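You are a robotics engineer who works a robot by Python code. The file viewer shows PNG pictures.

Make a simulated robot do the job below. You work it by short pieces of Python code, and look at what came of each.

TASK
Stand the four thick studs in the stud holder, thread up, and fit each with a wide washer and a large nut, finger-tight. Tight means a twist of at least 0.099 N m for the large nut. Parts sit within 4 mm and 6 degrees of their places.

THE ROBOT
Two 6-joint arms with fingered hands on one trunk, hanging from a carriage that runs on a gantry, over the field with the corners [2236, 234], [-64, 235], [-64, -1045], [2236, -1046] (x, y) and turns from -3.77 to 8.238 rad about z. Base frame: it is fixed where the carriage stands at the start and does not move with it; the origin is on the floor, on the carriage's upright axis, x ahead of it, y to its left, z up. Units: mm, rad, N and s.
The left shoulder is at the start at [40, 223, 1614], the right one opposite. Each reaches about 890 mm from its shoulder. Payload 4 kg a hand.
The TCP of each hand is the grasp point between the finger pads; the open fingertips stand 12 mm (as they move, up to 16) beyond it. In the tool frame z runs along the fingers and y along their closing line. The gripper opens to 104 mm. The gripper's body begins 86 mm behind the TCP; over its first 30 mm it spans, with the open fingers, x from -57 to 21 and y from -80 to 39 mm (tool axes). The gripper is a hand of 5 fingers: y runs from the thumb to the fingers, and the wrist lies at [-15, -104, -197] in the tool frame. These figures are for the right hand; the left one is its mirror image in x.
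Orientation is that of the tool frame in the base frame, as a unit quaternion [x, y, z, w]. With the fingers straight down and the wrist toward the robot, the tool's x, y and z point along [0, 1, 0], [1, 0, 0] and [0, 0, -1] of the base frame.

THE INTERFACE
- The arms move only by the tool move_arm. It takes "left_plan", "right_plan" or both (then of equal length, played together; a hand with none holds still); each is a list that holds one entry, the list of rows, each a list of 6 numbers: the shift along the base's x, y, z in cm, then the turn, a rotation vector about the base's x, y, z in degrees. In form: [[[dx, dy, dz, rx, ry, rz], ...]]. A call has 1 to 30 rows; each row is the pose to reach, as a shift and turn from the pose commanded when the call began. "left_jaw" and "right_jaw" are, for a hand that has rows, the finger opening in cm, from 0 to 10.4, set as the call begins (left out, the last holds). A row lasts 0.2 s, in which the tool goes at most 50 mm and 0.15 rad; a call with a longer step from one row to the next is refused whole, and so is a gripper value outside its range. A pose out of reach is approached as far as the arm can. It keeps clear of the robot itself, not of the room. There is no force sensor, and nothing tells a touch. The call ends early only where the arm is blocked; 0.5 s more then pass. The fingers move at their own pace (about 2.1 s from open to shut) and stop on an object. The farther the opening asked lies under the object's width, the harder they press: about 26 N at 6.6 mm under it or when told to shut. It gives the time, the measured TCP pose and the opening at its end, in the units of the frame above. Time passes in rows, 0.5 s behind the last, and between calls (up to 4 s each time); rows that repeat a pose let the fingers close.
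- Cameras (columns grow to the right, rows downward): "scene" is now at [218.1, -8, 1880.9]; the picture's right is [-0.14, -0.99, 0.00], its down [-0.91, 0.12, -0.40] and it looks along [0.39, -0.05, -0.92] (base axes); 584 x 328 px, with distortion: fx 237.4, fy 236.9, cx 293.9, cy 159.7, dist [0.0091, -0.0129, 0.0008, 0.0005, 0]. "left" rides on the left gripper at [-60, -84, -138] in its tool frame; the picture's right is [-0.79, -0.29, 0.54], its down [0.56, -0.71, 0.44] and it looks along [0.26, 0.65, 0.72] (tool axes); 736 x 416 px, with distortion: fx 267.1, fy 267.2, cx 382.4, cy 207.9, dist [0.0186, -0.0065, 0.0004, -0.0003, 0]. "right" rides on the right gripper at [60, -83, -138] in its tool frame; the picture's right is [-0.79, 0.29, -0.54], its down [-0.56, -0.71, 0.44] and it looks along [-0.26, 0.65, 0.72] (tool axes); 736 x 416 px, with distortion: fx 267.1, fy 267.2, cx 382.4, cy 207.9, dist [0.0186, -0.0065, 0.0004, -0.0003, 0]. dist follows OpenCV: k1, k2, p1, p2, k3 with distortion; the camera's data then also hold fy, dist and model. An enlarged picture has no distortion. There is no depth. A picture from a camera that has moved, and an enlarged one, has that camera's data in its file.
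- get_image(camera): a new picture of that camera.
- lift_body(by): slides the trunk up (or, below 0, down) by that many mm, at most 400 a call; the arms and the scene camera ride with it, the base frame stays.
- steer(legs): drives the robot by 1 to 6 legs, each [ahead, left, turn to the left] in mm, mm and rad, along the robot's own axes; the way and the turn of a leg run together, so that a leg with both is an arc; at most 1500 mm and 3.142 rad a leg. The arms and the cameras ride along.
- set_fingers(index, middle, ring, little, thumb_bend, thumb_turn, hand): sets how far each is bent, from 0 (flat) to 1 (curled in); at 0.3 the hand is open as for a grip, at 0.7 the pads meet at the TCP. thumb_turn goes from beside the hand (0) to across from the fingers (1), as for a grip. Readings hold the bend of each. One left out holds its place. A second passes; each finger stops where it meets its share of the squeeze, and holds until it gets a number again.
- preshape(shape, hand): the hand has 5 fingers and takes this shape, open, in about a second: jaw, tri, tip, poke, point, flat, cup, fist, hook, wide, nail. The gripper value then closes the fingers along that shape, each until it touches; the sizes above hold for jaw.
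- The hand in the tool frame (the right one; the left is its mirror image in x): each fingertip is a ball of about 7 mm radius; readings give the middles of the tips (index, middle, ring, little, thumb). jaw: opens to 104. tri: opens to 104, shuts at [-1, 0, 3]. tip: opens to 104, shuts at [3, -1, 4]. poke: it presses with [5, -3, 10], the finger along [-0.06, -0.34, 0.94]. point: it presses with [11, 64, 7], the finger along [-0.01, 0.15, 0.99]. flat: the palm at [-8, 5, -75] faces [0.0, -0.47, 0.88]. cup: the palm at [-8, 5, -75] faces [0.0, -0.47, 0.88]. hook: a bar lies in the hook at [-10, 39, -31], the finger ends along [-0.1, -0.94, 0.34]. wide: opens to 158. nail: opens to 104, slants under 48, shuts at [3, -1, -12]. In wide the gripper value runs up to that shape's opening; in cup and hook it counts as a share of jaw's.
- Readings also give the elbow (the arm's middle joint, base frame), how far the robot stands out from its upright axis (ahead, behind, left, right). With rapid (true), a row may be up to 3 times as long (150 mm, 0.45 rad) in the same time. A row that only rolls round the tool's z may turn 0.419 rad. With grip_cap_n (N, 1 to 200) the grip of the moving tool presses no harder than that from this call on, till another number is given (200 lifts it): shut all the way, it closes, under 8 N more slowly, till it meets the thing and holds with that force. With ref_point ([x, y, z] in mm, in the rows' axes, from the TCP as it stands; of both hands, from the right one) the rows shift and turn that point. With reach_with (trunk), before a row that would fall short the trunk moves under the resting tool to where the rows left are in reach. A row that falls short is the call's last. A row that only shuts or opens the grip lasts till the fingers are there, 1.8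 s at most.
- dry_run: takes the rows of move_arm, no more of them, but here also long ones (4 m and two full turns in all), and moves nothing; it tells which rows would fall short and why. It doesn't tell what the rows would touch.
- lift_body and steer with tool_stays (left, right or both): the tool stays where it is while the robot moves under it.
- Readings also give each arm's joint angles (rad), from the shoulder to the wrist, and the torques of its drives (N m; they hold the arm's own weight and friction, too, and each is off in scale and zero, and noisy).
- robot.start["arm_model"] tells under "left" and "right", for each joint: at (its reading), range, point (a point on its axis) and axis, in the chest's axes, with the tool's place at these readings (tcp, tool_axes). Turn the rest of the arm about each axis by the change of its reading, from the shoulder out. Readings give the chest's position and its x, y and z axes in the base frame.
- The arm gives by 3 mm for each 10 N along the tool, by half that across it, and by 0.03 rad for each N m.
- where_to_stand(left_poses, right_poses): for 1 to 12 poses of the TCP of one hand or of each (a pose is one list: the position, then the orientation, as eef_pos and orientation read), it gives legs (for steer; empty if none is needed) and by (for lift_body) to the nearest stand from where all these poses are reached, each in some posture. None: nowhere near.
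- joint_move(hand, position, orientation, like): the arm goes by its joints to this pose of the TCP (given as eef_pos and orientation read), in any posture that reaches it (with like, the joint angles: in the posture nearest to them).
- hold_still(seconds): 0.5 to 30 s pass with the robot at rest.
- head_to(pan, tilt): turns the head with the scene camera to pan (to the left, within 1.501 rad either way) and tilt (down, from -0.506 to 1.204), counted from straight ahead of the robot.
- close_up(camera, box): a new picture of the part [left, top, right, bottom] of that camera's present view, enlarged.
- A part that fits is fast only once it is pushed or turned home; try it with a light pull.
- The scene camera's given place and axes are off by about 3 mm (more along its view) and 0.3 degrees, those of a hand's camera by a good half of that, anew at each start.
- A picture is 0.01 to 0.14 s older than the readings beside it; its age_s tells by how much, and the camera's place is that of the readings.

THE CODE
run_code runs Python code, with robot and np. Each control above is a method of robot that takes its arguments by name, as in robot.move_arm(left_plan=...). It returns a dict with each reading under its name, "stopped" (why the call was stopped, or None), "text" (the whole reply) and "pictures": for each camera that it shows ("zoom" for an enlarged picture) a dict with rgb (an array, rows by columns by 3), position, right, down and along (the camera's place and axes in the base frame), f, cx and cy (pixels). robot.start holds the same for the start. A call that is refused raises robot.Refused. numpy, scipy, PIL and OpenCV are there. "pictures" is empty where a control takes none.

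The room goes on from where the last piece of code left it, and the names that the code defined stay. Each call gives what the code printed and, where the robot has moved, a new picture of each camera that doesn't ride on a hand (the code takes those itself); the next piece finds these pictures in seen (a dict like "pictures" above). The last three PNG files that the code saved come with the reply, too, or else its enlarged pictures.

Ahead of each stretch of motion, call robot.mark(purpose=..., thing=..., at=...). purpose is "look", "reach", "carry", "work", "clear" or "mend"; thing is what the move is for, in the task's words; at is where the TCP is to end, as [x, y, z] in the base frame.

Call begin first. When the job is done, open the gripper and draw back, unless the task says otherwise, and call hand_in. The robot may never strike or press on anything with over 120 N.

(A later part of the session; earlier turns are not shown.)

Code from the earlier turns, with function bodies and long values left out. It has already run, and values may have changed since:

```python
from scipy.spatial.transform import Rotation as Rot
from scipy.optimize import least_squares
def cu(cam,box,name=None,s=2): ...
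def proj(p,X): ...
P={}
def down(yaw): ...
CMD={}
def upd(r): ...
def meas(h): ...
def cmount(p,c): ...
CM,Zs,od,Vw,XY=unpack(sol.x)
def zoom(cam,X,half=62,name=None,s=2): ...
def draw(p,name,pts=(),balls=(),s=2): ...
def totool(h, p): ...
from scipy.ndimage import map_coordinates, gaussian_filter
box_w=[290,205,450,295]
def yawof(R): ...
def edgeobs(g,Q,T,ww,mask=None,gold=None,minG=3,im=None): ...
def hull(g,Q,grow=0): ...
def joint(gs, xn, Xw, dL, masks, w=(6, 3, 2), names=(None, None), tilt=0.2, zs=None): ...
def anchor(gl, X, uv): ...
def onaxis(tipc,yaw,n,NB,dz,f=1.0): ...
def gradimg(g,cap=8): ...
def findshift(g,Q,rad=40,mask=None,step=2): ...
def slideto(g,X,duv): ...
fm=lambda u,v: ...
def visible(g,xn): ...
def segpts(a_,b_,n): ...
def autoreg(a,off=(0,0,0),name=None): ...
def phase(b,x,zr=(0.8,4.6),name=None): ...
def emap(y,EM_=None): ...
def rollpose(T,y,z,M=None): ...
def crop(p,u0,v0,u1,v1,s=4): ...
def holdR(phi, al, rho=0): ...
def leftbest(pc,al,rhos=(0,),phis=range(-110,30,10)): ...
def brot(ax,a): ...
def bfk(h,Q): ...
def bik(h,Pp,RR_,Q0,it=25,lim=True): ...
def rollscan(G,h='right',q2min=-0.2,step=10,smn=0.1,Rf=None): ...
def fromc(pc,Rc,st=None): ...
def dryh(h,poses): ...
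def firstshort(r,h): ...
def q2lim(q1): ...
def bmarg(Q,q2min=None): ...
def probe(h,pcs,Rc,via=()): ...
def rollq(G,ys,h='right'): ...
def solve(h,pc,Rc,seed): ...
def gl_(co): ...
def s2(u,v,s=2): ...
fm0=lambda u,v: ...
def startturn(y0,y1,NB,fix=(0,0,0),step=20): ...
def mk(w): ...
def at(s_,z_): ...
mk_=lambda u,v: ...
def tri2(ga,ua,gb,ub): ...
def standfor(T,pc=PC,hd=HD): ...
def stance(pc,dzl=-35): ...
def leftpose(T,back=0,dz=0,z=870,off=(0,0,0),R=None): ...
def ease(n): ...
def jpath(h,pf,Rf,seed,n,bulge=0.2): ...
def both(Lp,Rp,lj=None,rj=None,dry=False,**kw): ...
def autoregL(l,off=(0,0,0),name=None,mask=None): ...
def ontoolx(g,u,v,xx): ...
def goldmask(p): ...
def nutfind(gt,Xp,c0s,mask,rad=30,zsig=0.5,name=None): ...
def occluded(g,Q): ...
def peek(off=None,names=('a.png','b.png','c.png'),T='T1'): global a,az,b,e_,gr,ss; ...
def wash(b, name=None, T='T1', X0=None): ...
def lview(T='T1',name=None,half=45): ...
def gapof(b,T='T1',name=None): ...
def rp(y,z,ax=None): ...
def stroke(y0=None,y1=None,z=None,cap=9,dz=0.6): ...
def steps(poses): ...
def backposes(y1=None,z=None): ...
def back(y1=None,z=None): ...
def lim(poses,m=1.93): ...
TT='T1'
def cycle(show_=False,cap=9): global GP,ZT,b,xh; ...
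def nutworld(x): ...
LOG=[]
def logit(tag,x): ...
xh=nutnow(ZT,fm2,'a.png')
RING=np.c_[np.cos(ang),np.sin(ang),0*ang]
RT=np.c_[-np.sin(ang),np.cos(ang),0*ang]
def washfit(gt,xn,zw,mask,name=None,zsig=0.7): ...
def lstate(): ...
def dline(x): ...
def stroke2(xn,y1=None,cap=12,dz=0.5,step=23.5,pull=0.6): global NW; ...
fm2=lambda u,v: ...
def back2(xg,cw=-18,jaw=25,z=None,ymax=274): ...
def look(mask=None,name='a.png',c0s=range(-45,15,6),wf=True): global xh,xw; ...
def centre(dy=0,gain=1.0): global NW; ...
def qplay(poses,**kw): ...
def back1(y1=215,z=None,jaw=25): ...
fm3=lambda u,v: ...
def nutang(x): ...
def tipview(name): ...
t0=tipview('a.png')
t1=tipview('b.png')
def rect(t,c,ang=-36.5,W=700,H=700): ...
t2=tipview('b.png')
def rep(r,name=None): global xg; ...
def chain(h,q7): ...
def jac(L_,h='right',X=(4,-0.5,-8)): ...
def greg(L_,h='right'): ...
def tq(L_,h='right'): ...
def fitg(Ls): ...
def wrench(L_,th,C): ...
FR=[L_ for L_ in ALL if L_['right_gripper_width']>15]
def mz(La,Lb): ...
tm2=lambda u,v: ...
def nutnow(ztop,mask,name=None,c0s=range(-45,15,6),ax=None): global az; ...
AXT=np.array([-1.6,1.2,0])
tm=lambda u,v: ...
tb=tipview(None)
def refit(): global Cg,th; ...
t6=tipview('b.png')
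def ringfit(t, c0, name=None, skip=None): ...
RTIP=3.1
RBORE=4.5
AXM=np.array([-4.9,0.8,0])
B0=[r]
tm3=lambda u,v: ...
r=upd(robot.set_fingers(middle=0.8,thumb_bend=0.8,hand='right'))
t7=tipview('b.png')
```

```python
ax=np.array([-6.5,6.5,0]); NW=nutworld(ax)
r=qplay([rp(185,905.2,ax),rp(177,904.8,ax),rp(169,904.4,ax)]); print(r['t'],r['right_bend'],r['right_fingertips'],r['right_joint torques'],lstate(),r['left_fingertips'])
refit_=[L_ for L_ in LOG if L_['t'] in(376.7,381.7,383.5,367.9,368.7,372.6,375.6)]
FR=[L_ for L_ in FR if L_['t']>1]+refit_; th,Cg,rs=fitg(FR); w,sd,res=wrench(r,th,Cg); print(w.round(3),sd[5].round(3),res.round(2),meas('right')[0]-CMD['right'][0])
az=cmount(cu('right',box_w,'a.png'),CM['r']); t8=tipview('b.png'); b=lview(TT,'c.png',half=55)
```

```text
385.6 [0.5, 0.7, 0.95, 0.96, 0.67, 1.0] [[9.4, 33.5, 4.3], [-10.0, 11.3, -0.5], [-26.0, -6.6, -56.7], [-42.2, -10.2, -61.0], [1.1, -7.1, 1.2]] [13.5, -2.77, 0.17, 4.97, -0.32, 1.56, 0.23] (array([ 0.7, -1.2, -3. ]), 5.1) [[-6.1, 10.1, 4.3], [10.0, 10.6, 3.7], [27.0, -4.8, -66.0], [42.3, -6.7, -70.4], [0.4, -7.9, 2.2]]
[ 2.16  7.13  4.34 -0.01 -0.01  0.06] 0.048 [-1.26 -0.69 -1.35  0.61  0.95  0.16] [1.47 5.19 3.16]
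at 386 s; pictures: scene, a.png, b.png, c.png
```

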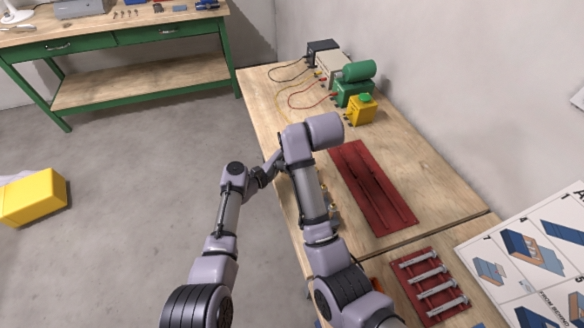

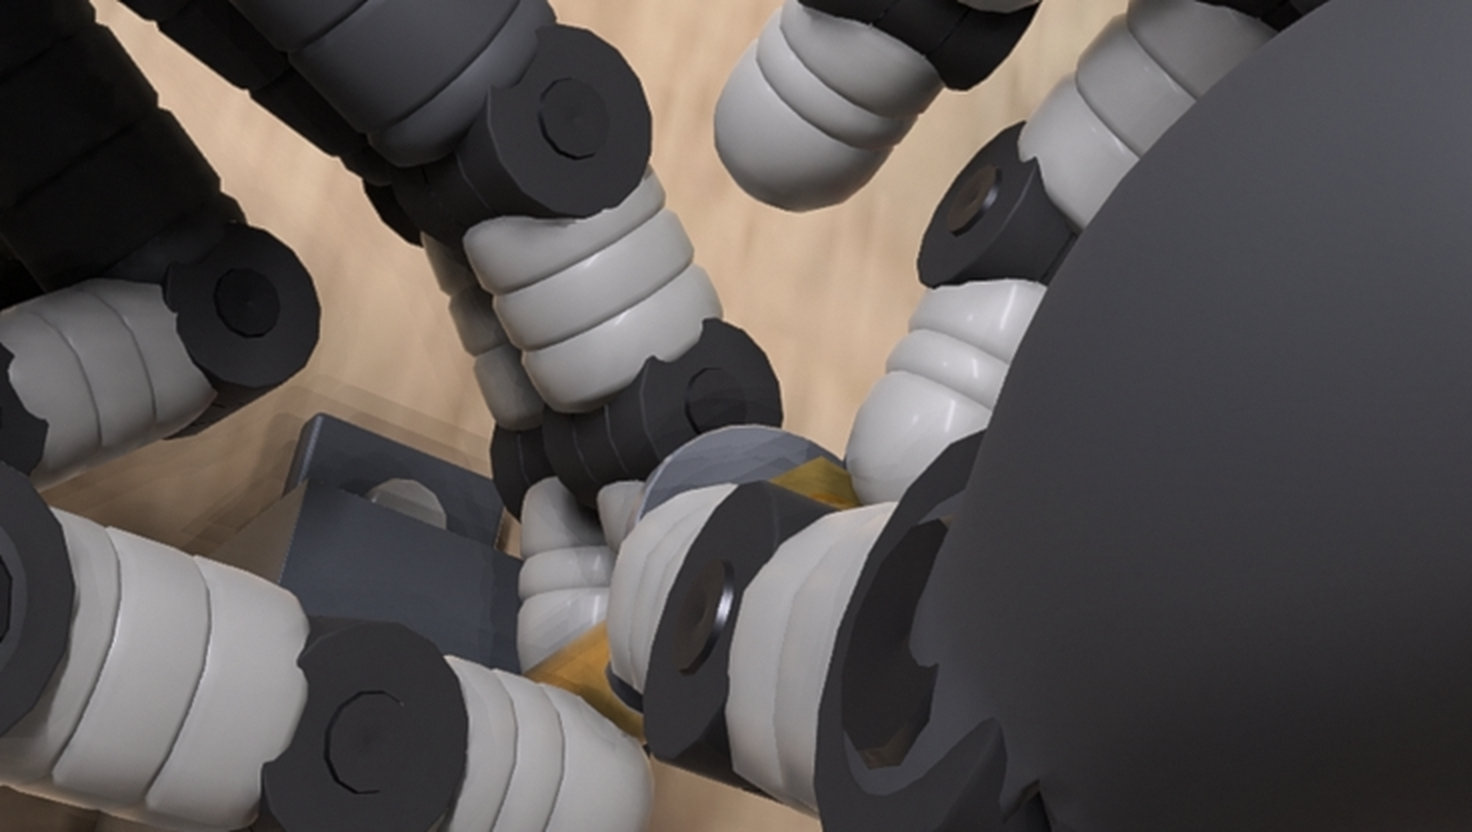

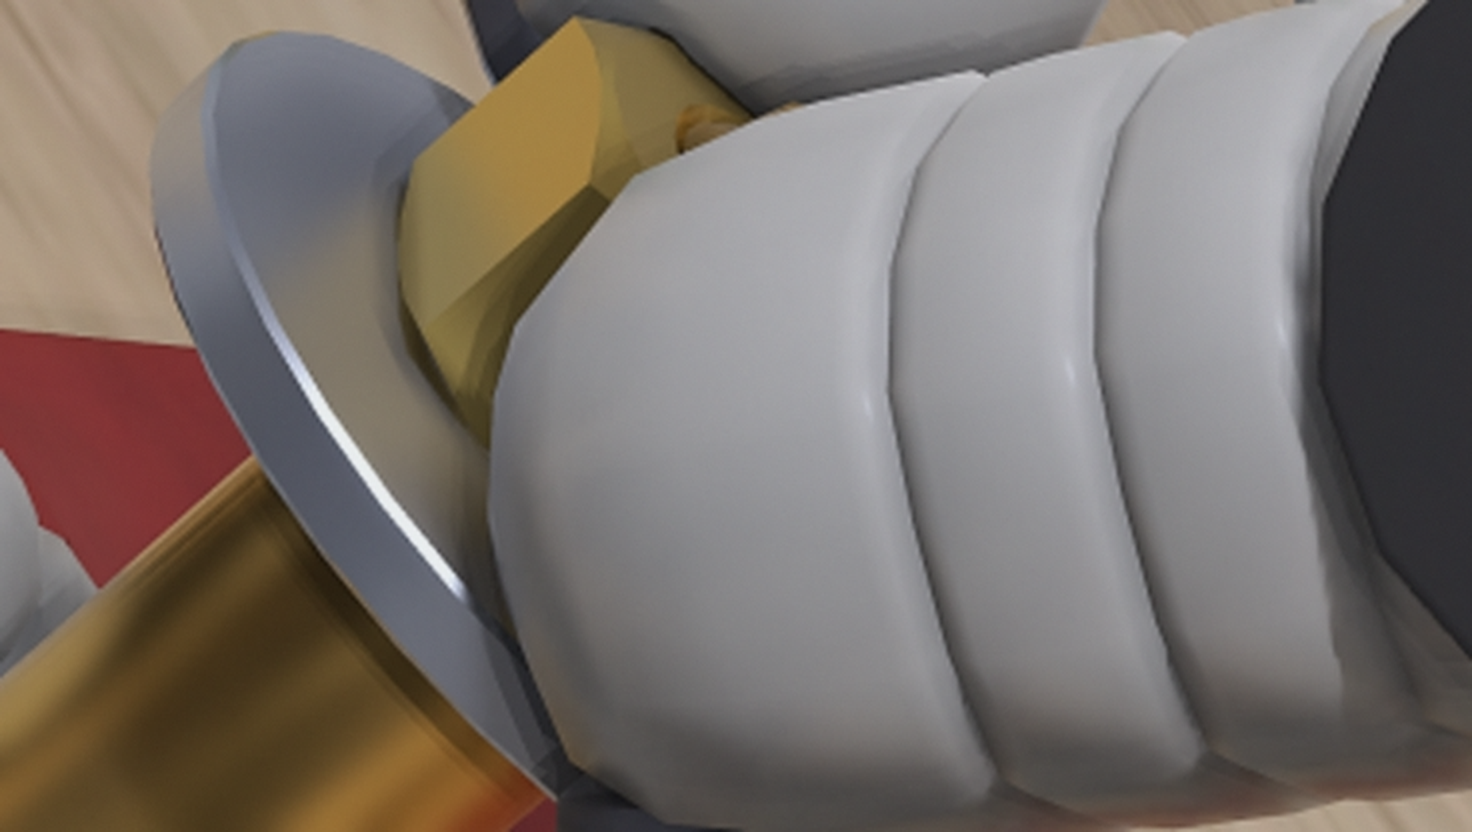

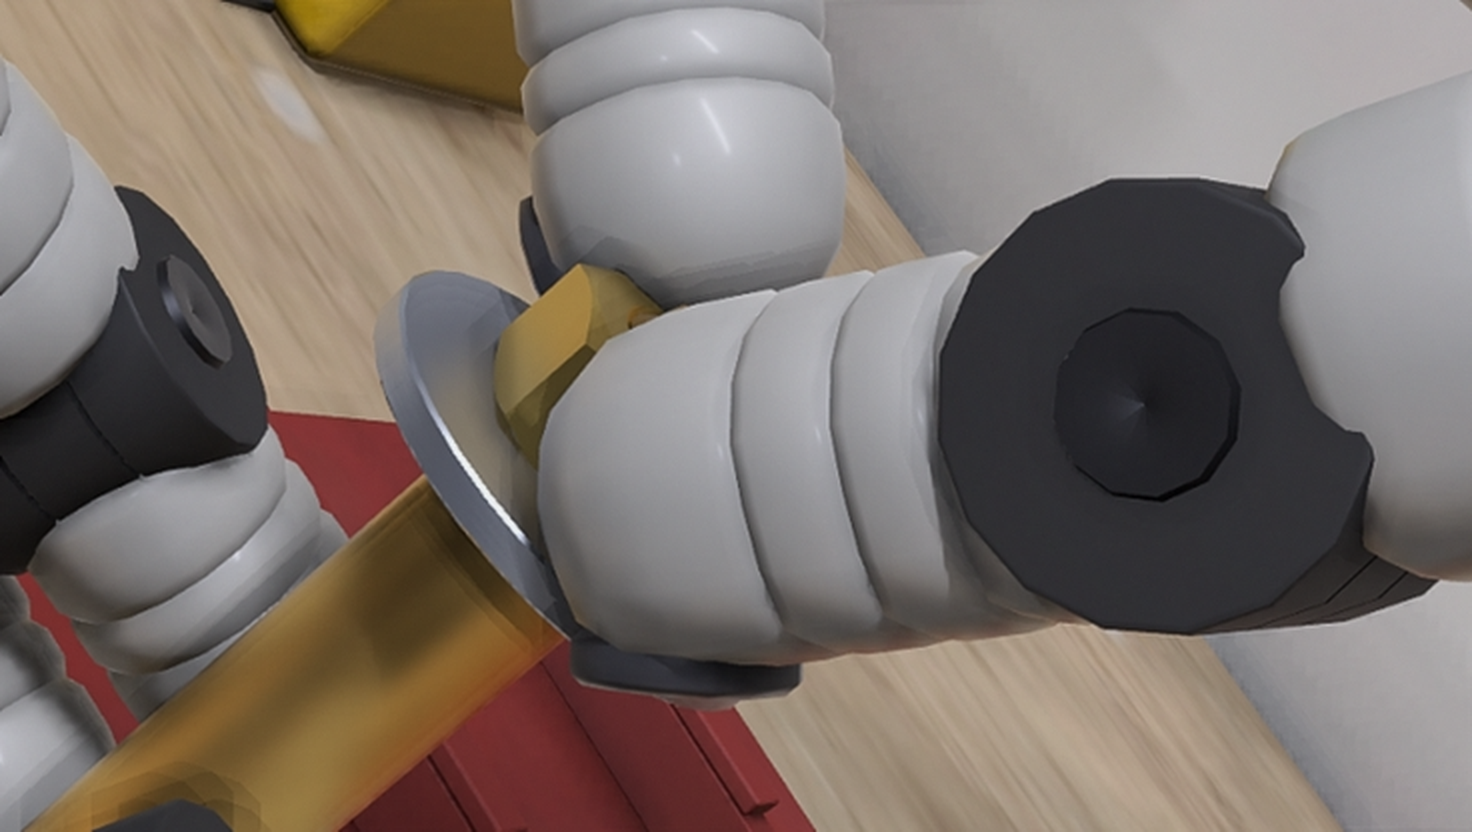

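```python
p0,R0=CMD['right']; N0=NW.copy(); poses=[]
for k,y in enumerate((163,157,151)):
    f_=(k+1)/3; NW=N0+f_*(down(y)@np.array([-2.0,-4.5,0]))[:2]; poses.append(rp(y,904.4-3*f_,ax))
r=qplay(poses); print(r['t'],r['right_bend'],r['right_fingertips'],r['right_joint torques'],lstate(),r['left_fingertips']); LD=[r]
w,sd,res=wrench(r,th,Cg); print(w.round(3),sd[5].round(3),res.round(2),meas('right')[0]-CMD['right'][0])
az=cmount(cu('right',box_w,'a.png'),CM['r']); t9=tipview('b.png'); b=lview(TT,'c.png',half=55)
```

```text
386.7 [0.5, 0.7, 0.95, 0.96, 0.72, 1.0] [[9.4, 33.5, 4.3], [-10.0, 11.3, -0.5], [-26.0, -6.6, -56.7], [-42.2, -10.2, -61.0], [3.6, -6.1, 1.7]] [11.43, -2.88, 0.02, 4.28, -0.32, 0.21, 0.12] (array([ 1.2,  3.4, -2.4]), 5.4) [[-6.2, 6.6, 2.4], [10.5, 9.0, 3.6], [27.0, -4.8, -66.0], [42.3, -6.7, -70.4], [0.4, -7.9, 2.2]]
[1.84 0.61 6.03 0.   0.01 0.07] 0.048 [-3.35 -0.24 -1.97  0.81 -0.36  0.06] [-0.45  6.43  6.01]
at 387 s; pictures: scene, a.png, b.png, c.png
```

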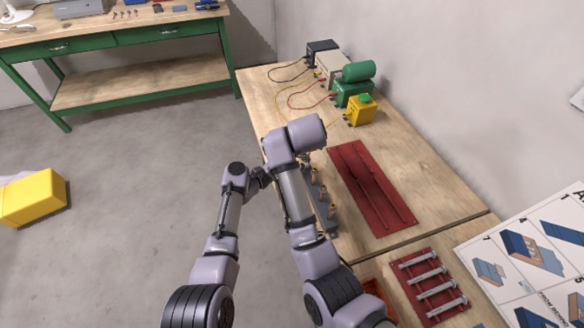

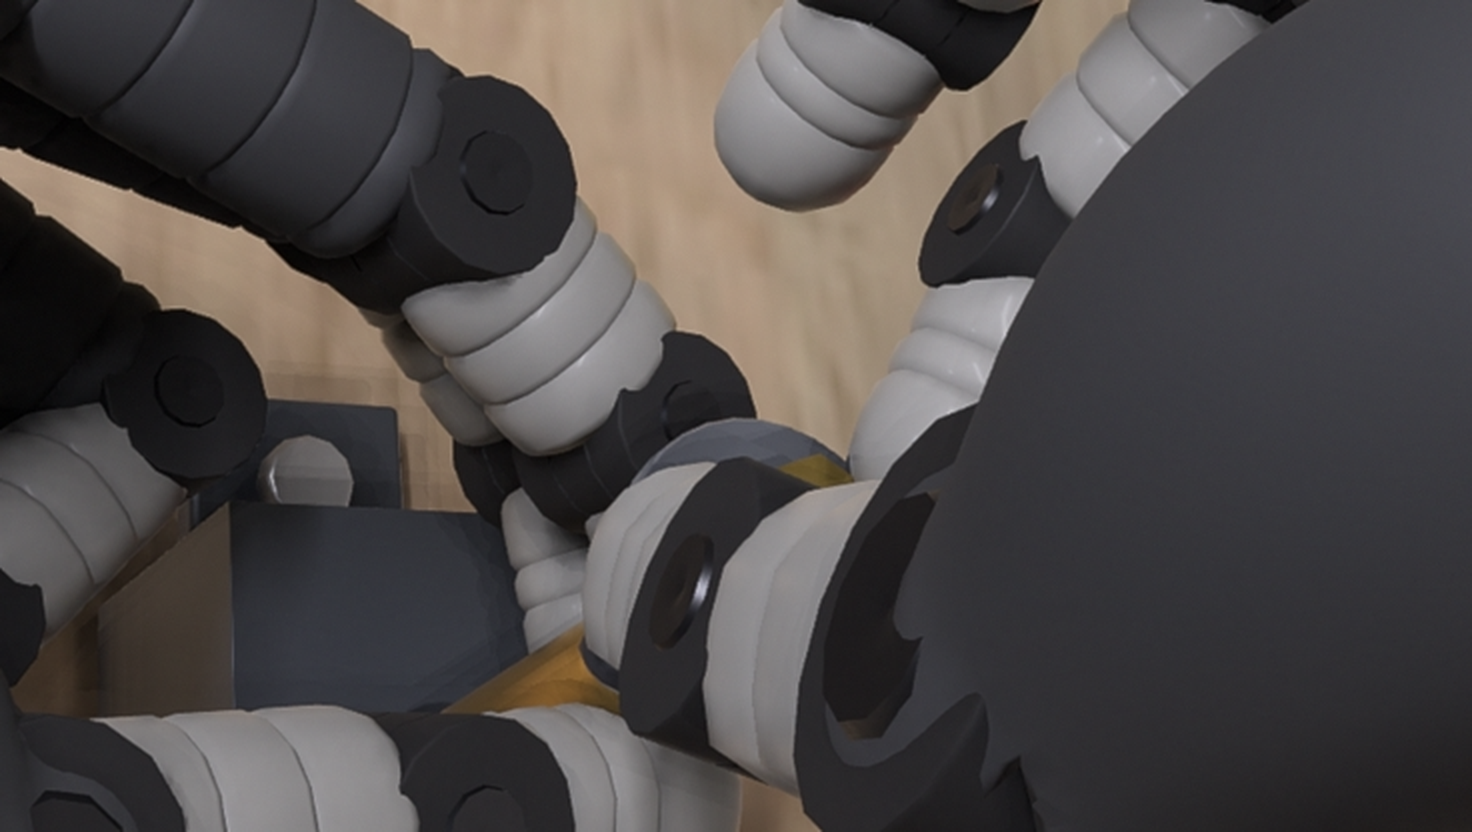

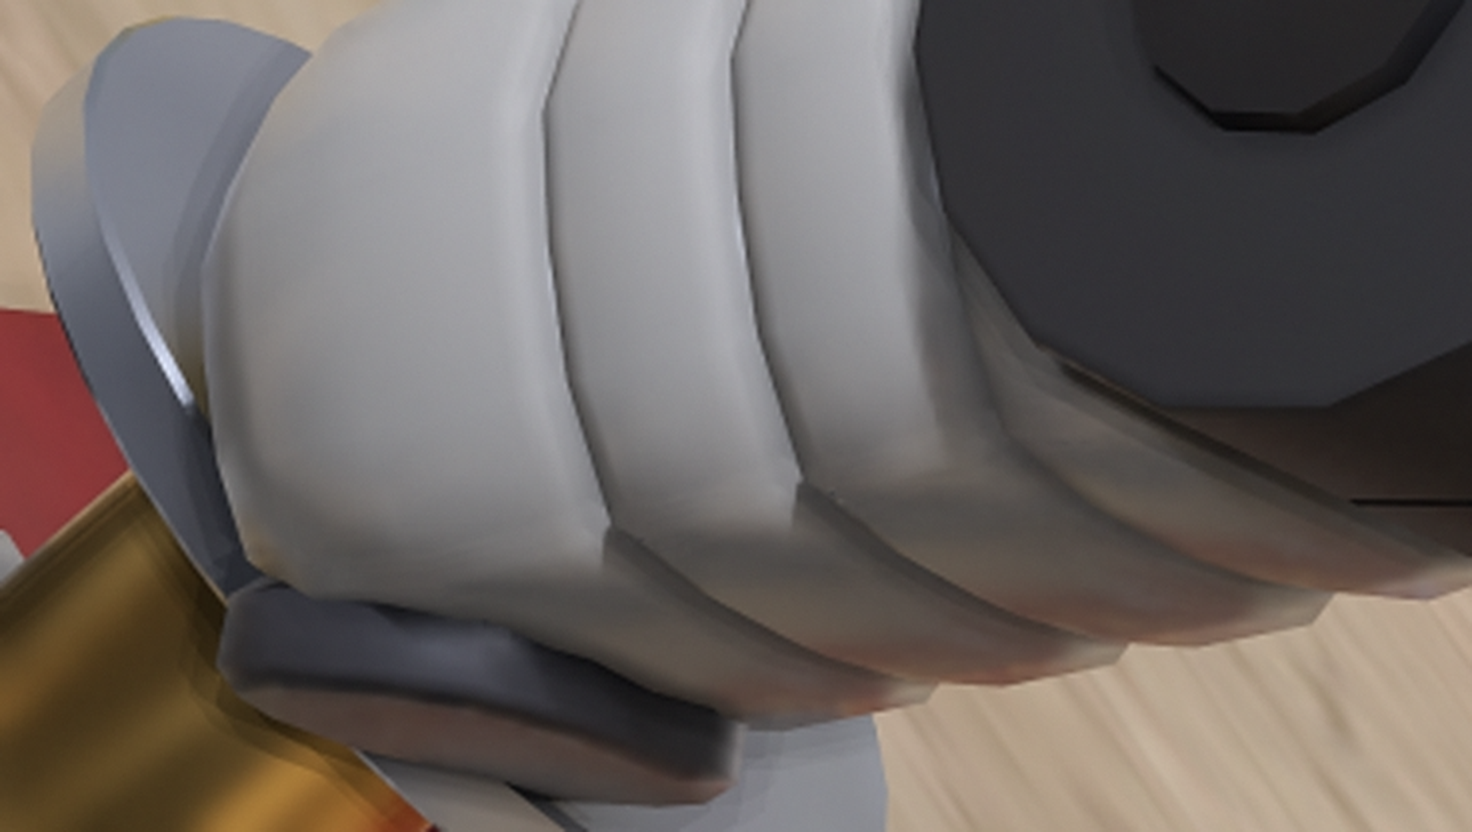

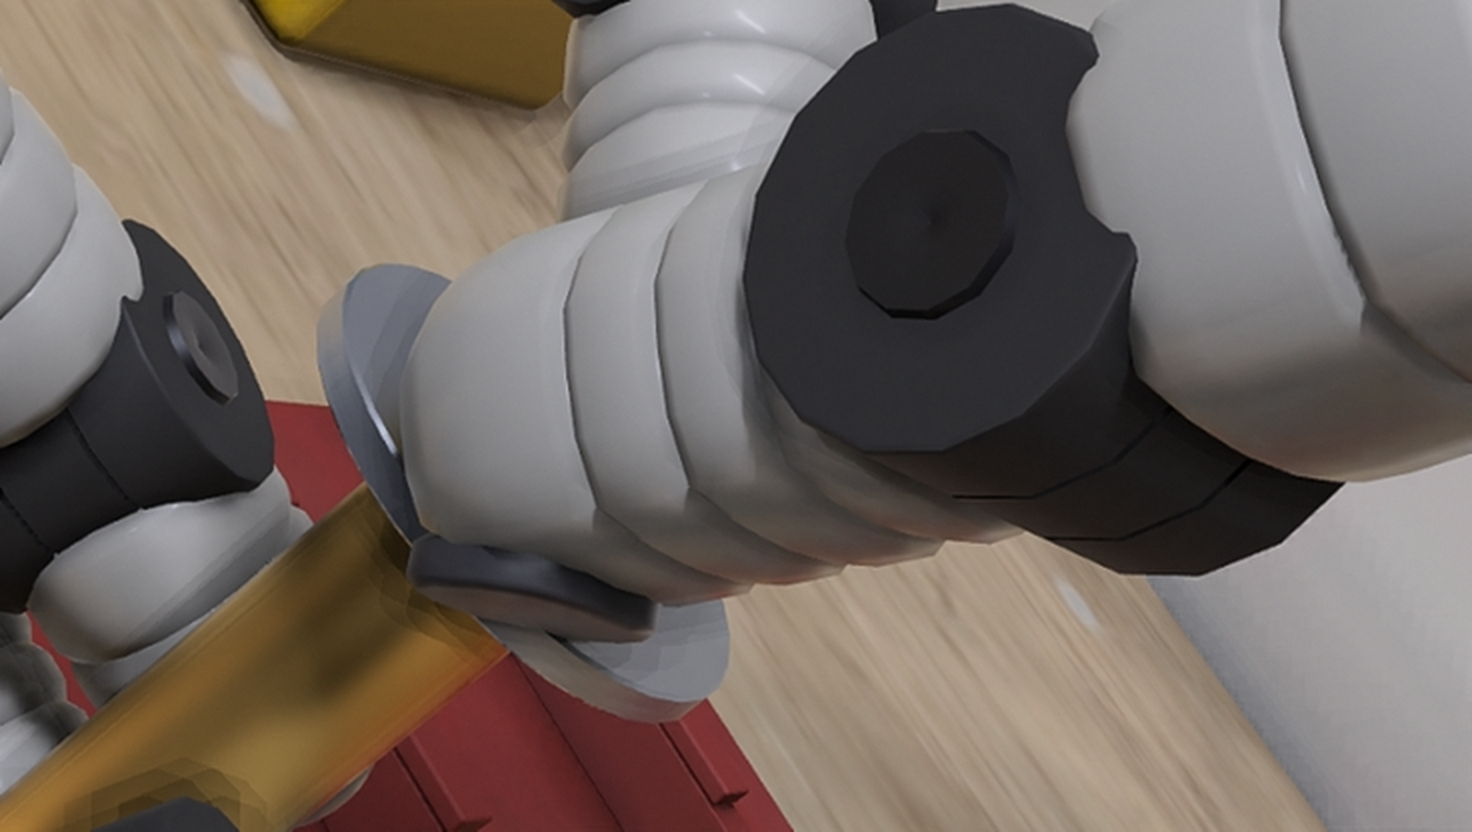

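```python
rows_=[]
for L_ in LOG:
    if 'right_joint torques' not in L_: continue
    w,sd,res=wrench(L_,th,Cg); C_=np.array(L_['chest axes']).T; c_=np.array(L_['chest position'])
    pts,axs,Ts,p,R=chain('right',L_['right_joint angles']); pw=c_+C_@p; Rr=Rot.from_quat(L_['right_orientation']).as_matrix()
    d=Rr.T@(np.array(L_['right_eef_pos'])-pw); rv=np.degrees(Rot.from_matrix((C_@R).T@Rr).as_rotvec())
    print(L_['t'],round(yawof(Rr)%360),'Fw',(Rr@w[:3]).round(1),'Mz',w[5].round(2),'chest',(c_-[1168,-173,1171]).round(1),np.degrees(np.arctan2(C_[1,0],C_[0,0])).round(2),'eef-fk',d.round(1),rv.round(2))
```

```text
320.6 262 Fw [-0.2  0.1 -0.2] Mz 0.02 chest [0.5 0.1 0.9] 176.73 eef-fk [-0.1  0.9 -1.3] [-0.14 -0.01  0.03]
323.9 78 Fw [12.3  0.6  4.1] Mz 0.0 chest [-0.8  0.9  0.4] 176.73 eef-fk [-0.6 -0.6  0.9] [-0.09  0.03  0.09]
326.1 215 Fw [-0.5 -0.4 -0.5] Mz 0.02 chest [-0.2  0.3  1. ] 176.73 eef-fk [ 0.6  0.7 -0.1] [-0.02  0.06 -0.01]
327.7 245 Fw [-0.3  0.2  0.3] Mz -0.03 chest [-0.2  0.4  1. ] 176.73 eef-fk [1.3 0.5 1.3] [ 0.04  0.16 -0.04]
330.6 80 Fw [ 1.5 -3.3 -1.2] Mz 0.03 chest [0.1 0.8 1. ] 176.73 eef-fk [-2.2 -1.3  0.7] [ 0.03 -0.07  0.04]
334.3 266 Fw [-0.2  0.3 -0.1] Mz 0.02 chest [0.  0.5 1. ] 176.73 eef-fk [ 0.3  1.1 -0. ] [0.   0.02 0.  ]
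334.9 266 Fw [ 0.2 -0.2 -0.3] Mz 0.01 chest [0.  0.5 1. ] 176.73 eef-fk [0.6 0.4 0.8] [-0.11 -0.02  0.03]
338.1 80 Fw [ 0.8 -1.5 -2.5] Mz -0.05 chest [ 1.  -0.3  0.6] 176.72 eef-fk [ 1.   0.1 -0.8] [ 0.02 -0.05 -0.06]
342.1 264 Fw [-0.3  0.1 -0.1] Mz 0.06 chest [ 1.2 -0.2  0.6] 176.73 eef-fk [ 0.5 -0.9  1.4] [-0.    0.04 -0.14]
345.4 80 Fw [-1.  -3.4 -2.4] Mz 0.02 chest [2.2 1.4 1.3] 176.73 eef-fk [ 1.2 -1.4  1.7] [0.09 0.   0.04]
348.1 215 Fw [-0.  -0.5 -0.6] Mz 0.05 chest [2.7 0.5 0.7] 176.73 eef-fk [-1.9  0.6 -0.2] [ 0.03  0.02 -0.01]
349.3 261 Fw [-0.4  0.2  0.1] Mz -0.06 chest [2.7 0.6 0.7] 176.73 eef-fk [-1.8  0.   0.5] [ 0.13 -0.07  0.01]
351.9 100 Fw [-2.3 -2.8 -4.2] Mz -0.02 chest [2.3 2.4 1.3] 176.73 eef-fk [1.2 0.4 0.2] [-0.01  0.04 -0.02]
353.1 80 Fw [-3.8 -2.8 -5.3] Mz 0.07 chest [2.3 2.4 1.3] 176.73 eef-fk [ 1.7 -0.7  1.3] [0.19 0.05 0.03]
355.8 217 Fw [0.2 0.  0.5] Mz 0.01 chest [ 1.4  1.1 -0.1] 176.73 eef-fk [ 0.4  1.  -1.1] [-0.09  0.13  0.01]
358.4 161 Fw [ 3.7 -1.1 -1.7] Mz 0.07 chest [1.4 1.8 2.3] 176.73 eef-fk [0.4 0.6 1.8] [ 0.   -0.04  0.05]
359.4 130 Fw [-1.  -8.6 -2.8] Mz -0.0 chest [0.5 2.6 0.3] 176.7 eef-fk [ 0.4 -0.4 -1.3] [-0.08 -0.1  -0.11]
361.3 113 Fw [ 0.1  0.  -0.2] Mz -0.02 chest [1.7 1.7 0.6] 176.73 eef-fk [ 0.2  1.2 -0.2] [-0.19  0.05  0.09]
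363.2 101 Fw [ 1.8 -0.8 -2. ] Mz -0.0 chest [1.5 1.7 0.6] 176.73 eef-fk [0.8 0.3 1.1] [-0.11 -0.12  0.02]
364.1 89 Fw [ 0.9 -0.3 -2.5] Mz 0.07 chest [1.5 1.7 0.6] 176.73 eef-fk [ 0.1 -0.5  0.9] [ 0.09 -0.03  0.01]
364.6 89 Fw [ 0.1  0.  -2.2] Mz 0.02 chest [1.5 1.7 0.6] 176.73 eef-fk [ 0.5 -0.4 -0.3] [0.09 0.08 0.01]
365.2 89 Fw [ 0.1 -0.1 -2.3] Mz 0.0 chest [1.5 1.7 0.6] 176.73 eef-fk [ 0.4 -0.4 -0.3] [0.09 0.08 0.01]
365.7 89 Fw [ 0.2 -0.1 -2.3] Mz 0.01 chest [1.6 1.7 0.6] 176.73 eef-fk [ 0.6 -0.4 -0.4] [0.09 0.08 0.01]
367.9 89 Fw [0.4 0.1 0.5] Mz -0.01 chest [1.7 1.7 0.6] 176.73 eef-fk [ 0.7 -0.  -0.7] [ 0.11 -0.05  0.14]
368.7 89 Fw [0.2 0.2 0. ] Mz -0.01 chest [1.7 1.7 0.6] 176.73 eef-fk [ 0.6 -0.1 -0.5] [ 0.11 -0.05  0.14]
372.6 205 Fw [-0.1 -0.2 -0.4] Mz 0.0 chest [ 0.5 -0.5  1.2] 176.73 eef-fk [-1.5  0.2  0.7] [ 0.07 -0.04  0.05]
373.5 205 Fw [-0.1 -0.2  0.4] Mz 0.01 chest [ 0.5 -0.6  1.2] 176.73 eef-fk [-1.   0.6  0.1] [-0.07 -0.02 -0.02]
375.6 205 Fw [0.  0.2 0.3] Mz -0.06 chest [ 0.4 -0.6  1.2] 176.73 eef-fk [0.1 0.4 1.1] [ 0.06  0.   -0.04]
376.7 186 Fw [ 0.3 -0.  -0. ] Mz -0.06 chest [ 0.4 -0.6  1.2] 176.73 eef-fk [1.1 0.4 0.4] [-0.15  0.18 -0.08]
378.2 186 Fw [ 1.4  0.  -1.9] Mz -0.05 chest [ 0.1 -0.6  1.3] 176.73 eef-fk [ 1.2 -0.1 -0.1] [ 0.08  0.14 -0.03]
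379.1 156 Fw [ 4.3  1.6 -3.6] Mz 0.03 chest [ 0.1 -0.5  1.3] 176.73 eef-fk [0.2 0.5 0.7] [ 0.07 -0.08 -0.05]
380.0 120 Fw [ 4.9  0.3 -3.9] Mz 0.05 chest [ 0.1 -0.4  1.3] 176.73 eef-fk [ 0.7  0.2 -1.1] [0.04 0.12 0.07]
381.7 200 Fw [ 0.4 -0.4  0.2] Mz 0.01 chest [ 0.1 -0.6  1.2] 176.73 eef-fk [ 0.3 -0.8  0.5] [ 0.02 -0.06 -0.16]
382.6 200 Fw [-0.1  0.1 -0.1] Mz -0.04 chest [ 0.2 -0.6  1.2] 176.73 eef-fk [ 0.2 -0.7  0.4] [-0.1  -0.    0.02]
383.5 193 Fw [ 0.4 -0.2  0.7] Mz 0.04 chest [ 0.2 -0.5  1.2] 176.73 eef-fk [-1.   0.6  0.9] [-0.05  0.11  0.04]
384.5 193 Fw [-5.4 -2.2 -1.3] Mz -0.04 chest [ 0.4 -0.2  1.2] 176.73 eef-fk [-0.5  0.1  0.9] [ 0.04 -0.04  0.06]
385.6 169 Fw [-7.4 -0.8 -4.3] Mz 0.06 chest [ 0.4 -0.2  1.2] 176.73 eef-fk [-0.9  0.4  0.8] [-0.08 -0.03 -0.06]
386.7 151 Fw [-1.5 -1.3 -6. ] Mz 0.07 chest [0.2 0.8 0.1] 176.72 eef-fk [-1.9  1.   0.5] [ 0.05 -0.06 -0.01]
at 387 s; pictures: none, as the robot has not moved
```

```python
robot.mark(purpose='mend',thing='large nut, grip it anew',at=[521,51,908])
AXP=AXT.copy(); NW=np.array([519.8,50.0]); p0,R0=CMD['right']
r=qplay([rp(151,905.5),rp(151,908),rp(168,908),rp(185,908)],jaw=28); print(r['t'],r['right_joint torques'],lstate(),r['left_fingertips'],r['right_fingertips'])
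look(tm2); print(nutang(xh)); logit('open',xh); t10=tipview('b.png'); ss=zoom('scene',P['T1']+[0,-10,-20],30,'c.png')
```

```text
388.0 [13.74, -0.61, 0.17, 6.69, -0.87, 0.78, 0.04] (array([ 1.4,  3.4, -2.4]), 5.4) [[-6.2, 6.6, 2.4], [10.5, 9.0, 3.6], [27.0, -4.8, -66.0], [42.3, -6.7, -70.4], [0.4, -7.1, 2.3]] [[9.4, 33.5, 4.3], [-9.8, 13.0, 0.2], [-26.0, -6.6, -56.7], [-42.2, -10.2, -61.0], [4.7, -10.3, 1.7]]
nut [0.22 1.7  5.32] tilt deg [-1.83 -3.41] corner -17.1 n 62 res 0.18
   washer [ 0.66  1.67 11.8 ] prior z 11.8 nut top above washer 6.92 n 65 res 0.29
   d -3.6 NW by nut [519.5  48.1]
22.091794087016353
   open y 185 rd-cmd [0.1 2.5 3.6] dyaw -0.1 raw [519.   46.4 901.4] rawr [519.   48.9 905. ] q [ 0.74 -0.18  1.49 -0.09 -1.59 -0.1 ]
at 388 s; pictures: scene, a.png, b.png, c.png
```

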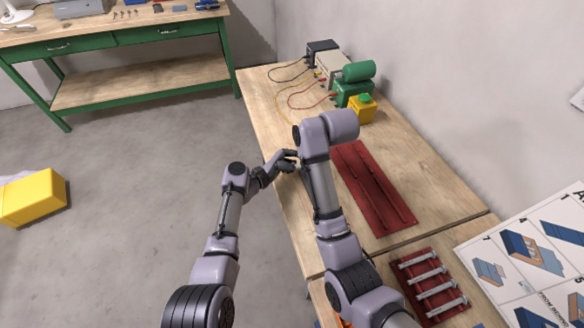

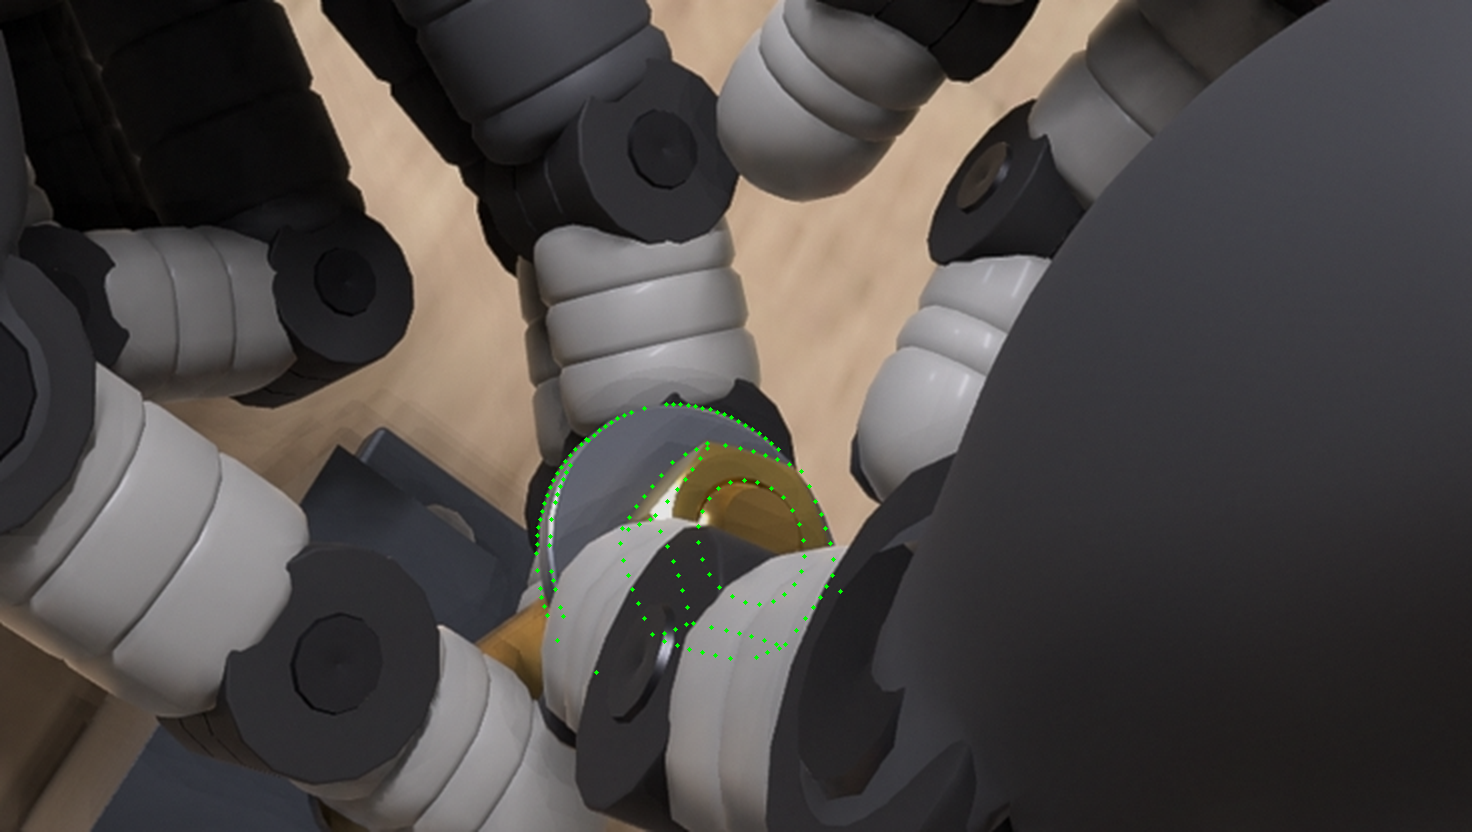

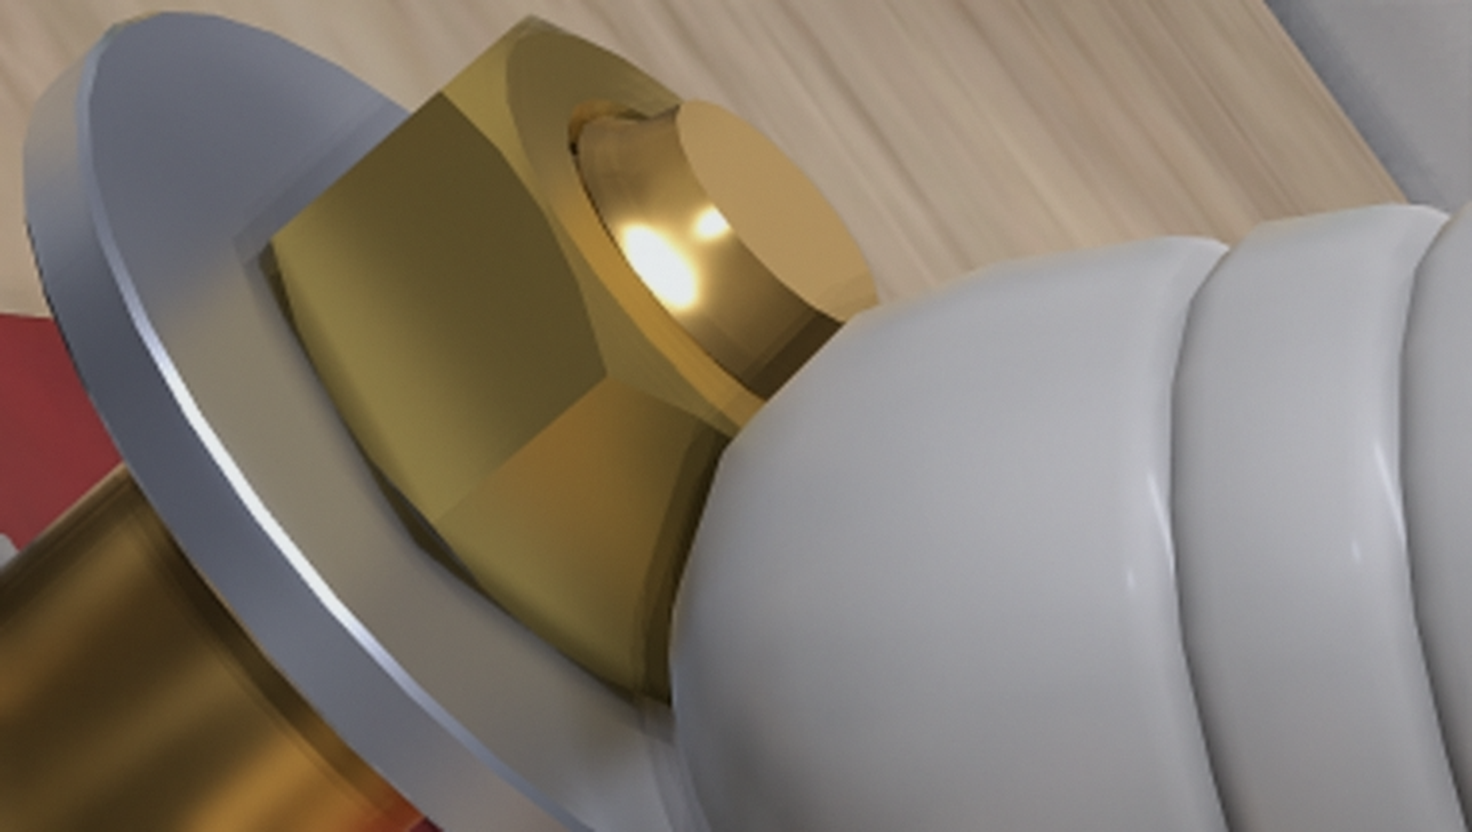

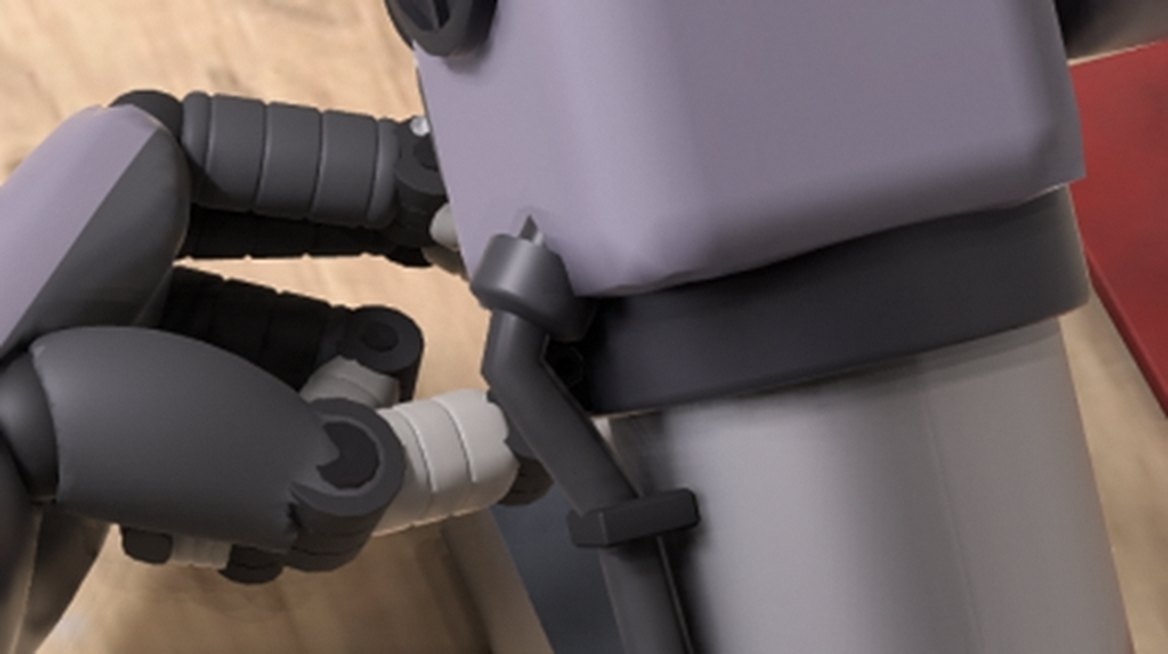

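```python
sk=lambda u,v:(u>735 and v>290+max(0,(880-u))*0.8-10)
x_=ringfit(t10,(778,208),'a.png',skip=sk)
sk7=lambda u,v:(u>820 and v>285+max(0,(990-u))*0.4-10)
x_=ringfit(t7,(905,240),'b.png',skip=sk7); print(r['right_bend'],r['right_gripper_width'],r['right_shape'])
```

```text
h 1.849 dist 162.5 tilt [-1.8 -1.6] n 122 res 0.17
h 1.779 dist 164.7 tilt [-2.3 -0.5] n 100 res 0.2
[0.5, 0.69, 0.95, 0.96, 0.66, 1.0] 26.7 tri
at 388 s; pictures: a.png, b.png
```

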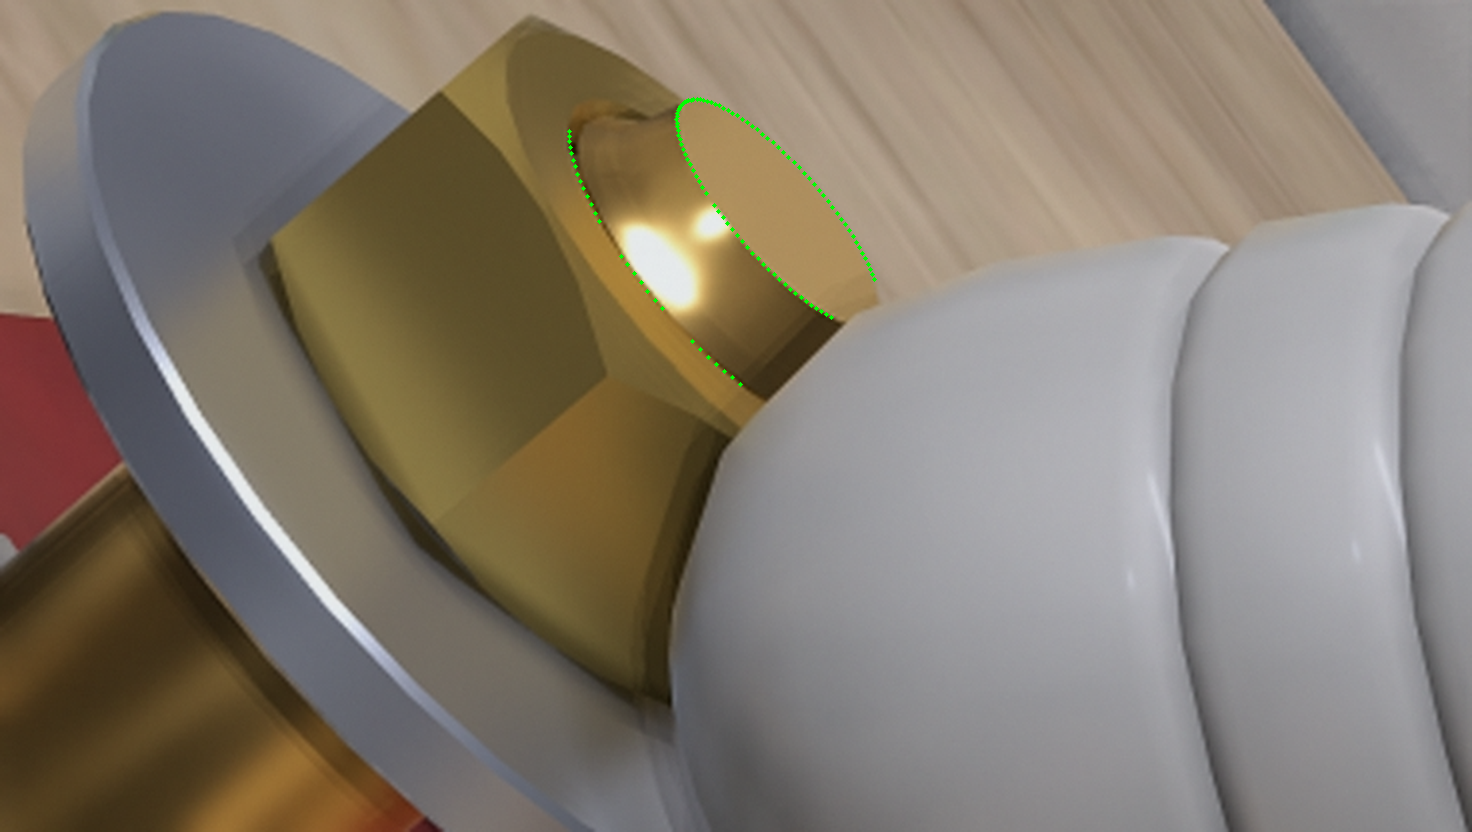

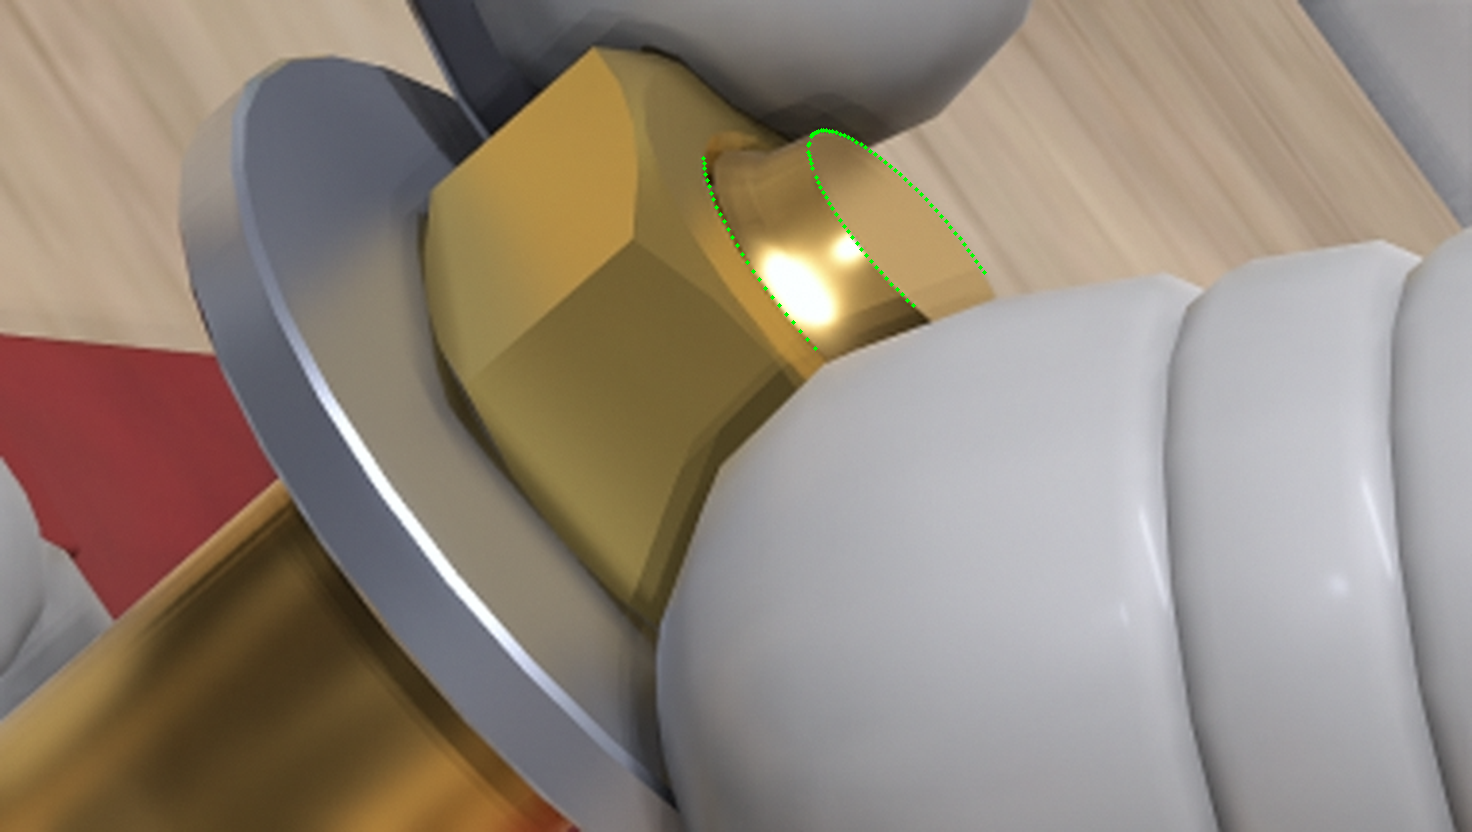

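```python
robot.mark(purpose='reach',thing='large nut',at=[515,46,906])
r=upd(robot.set_fingers(middle=0.5,thumb_bend=0.6,hand='right')); print(r['right_bend'],r['right_fingertips'])
look(tm3); print(nutang(xh)); logit('open',xh)
```

```text
[0.52, 0.5, 0.95, 0.96, 0.59, 1.0] [[8.2, 31.6, 3.8], [-9.9, 33.7, 3.5], [-26.0, -6.6, -56.7], [-42.2, -10.2, -61.0], [0.0, -21.1, 2.5]]
nut [-1.32  2.51  4.96] tilt deg [2.49 0.22] corner -14.9 n 183 res 0.14
   washer [-1.02  2.14 11.  ] prior z 11.8 nut top above washer 6.69 n 85 res 0.46
   d -5.3 NW by nut [518.5  49.6]
19.93976676161006
   open y 185 rd-cmd [0.3 0.7 2.2] dyaw -0.2 raw [518.   47.9 901.7] rawr [518.3  48.6 903.9] q [ 0.74 -0.18  1.49 -0.09 -1.59 -0.1 ]
at 390 s; pictures: scene, a.png
```

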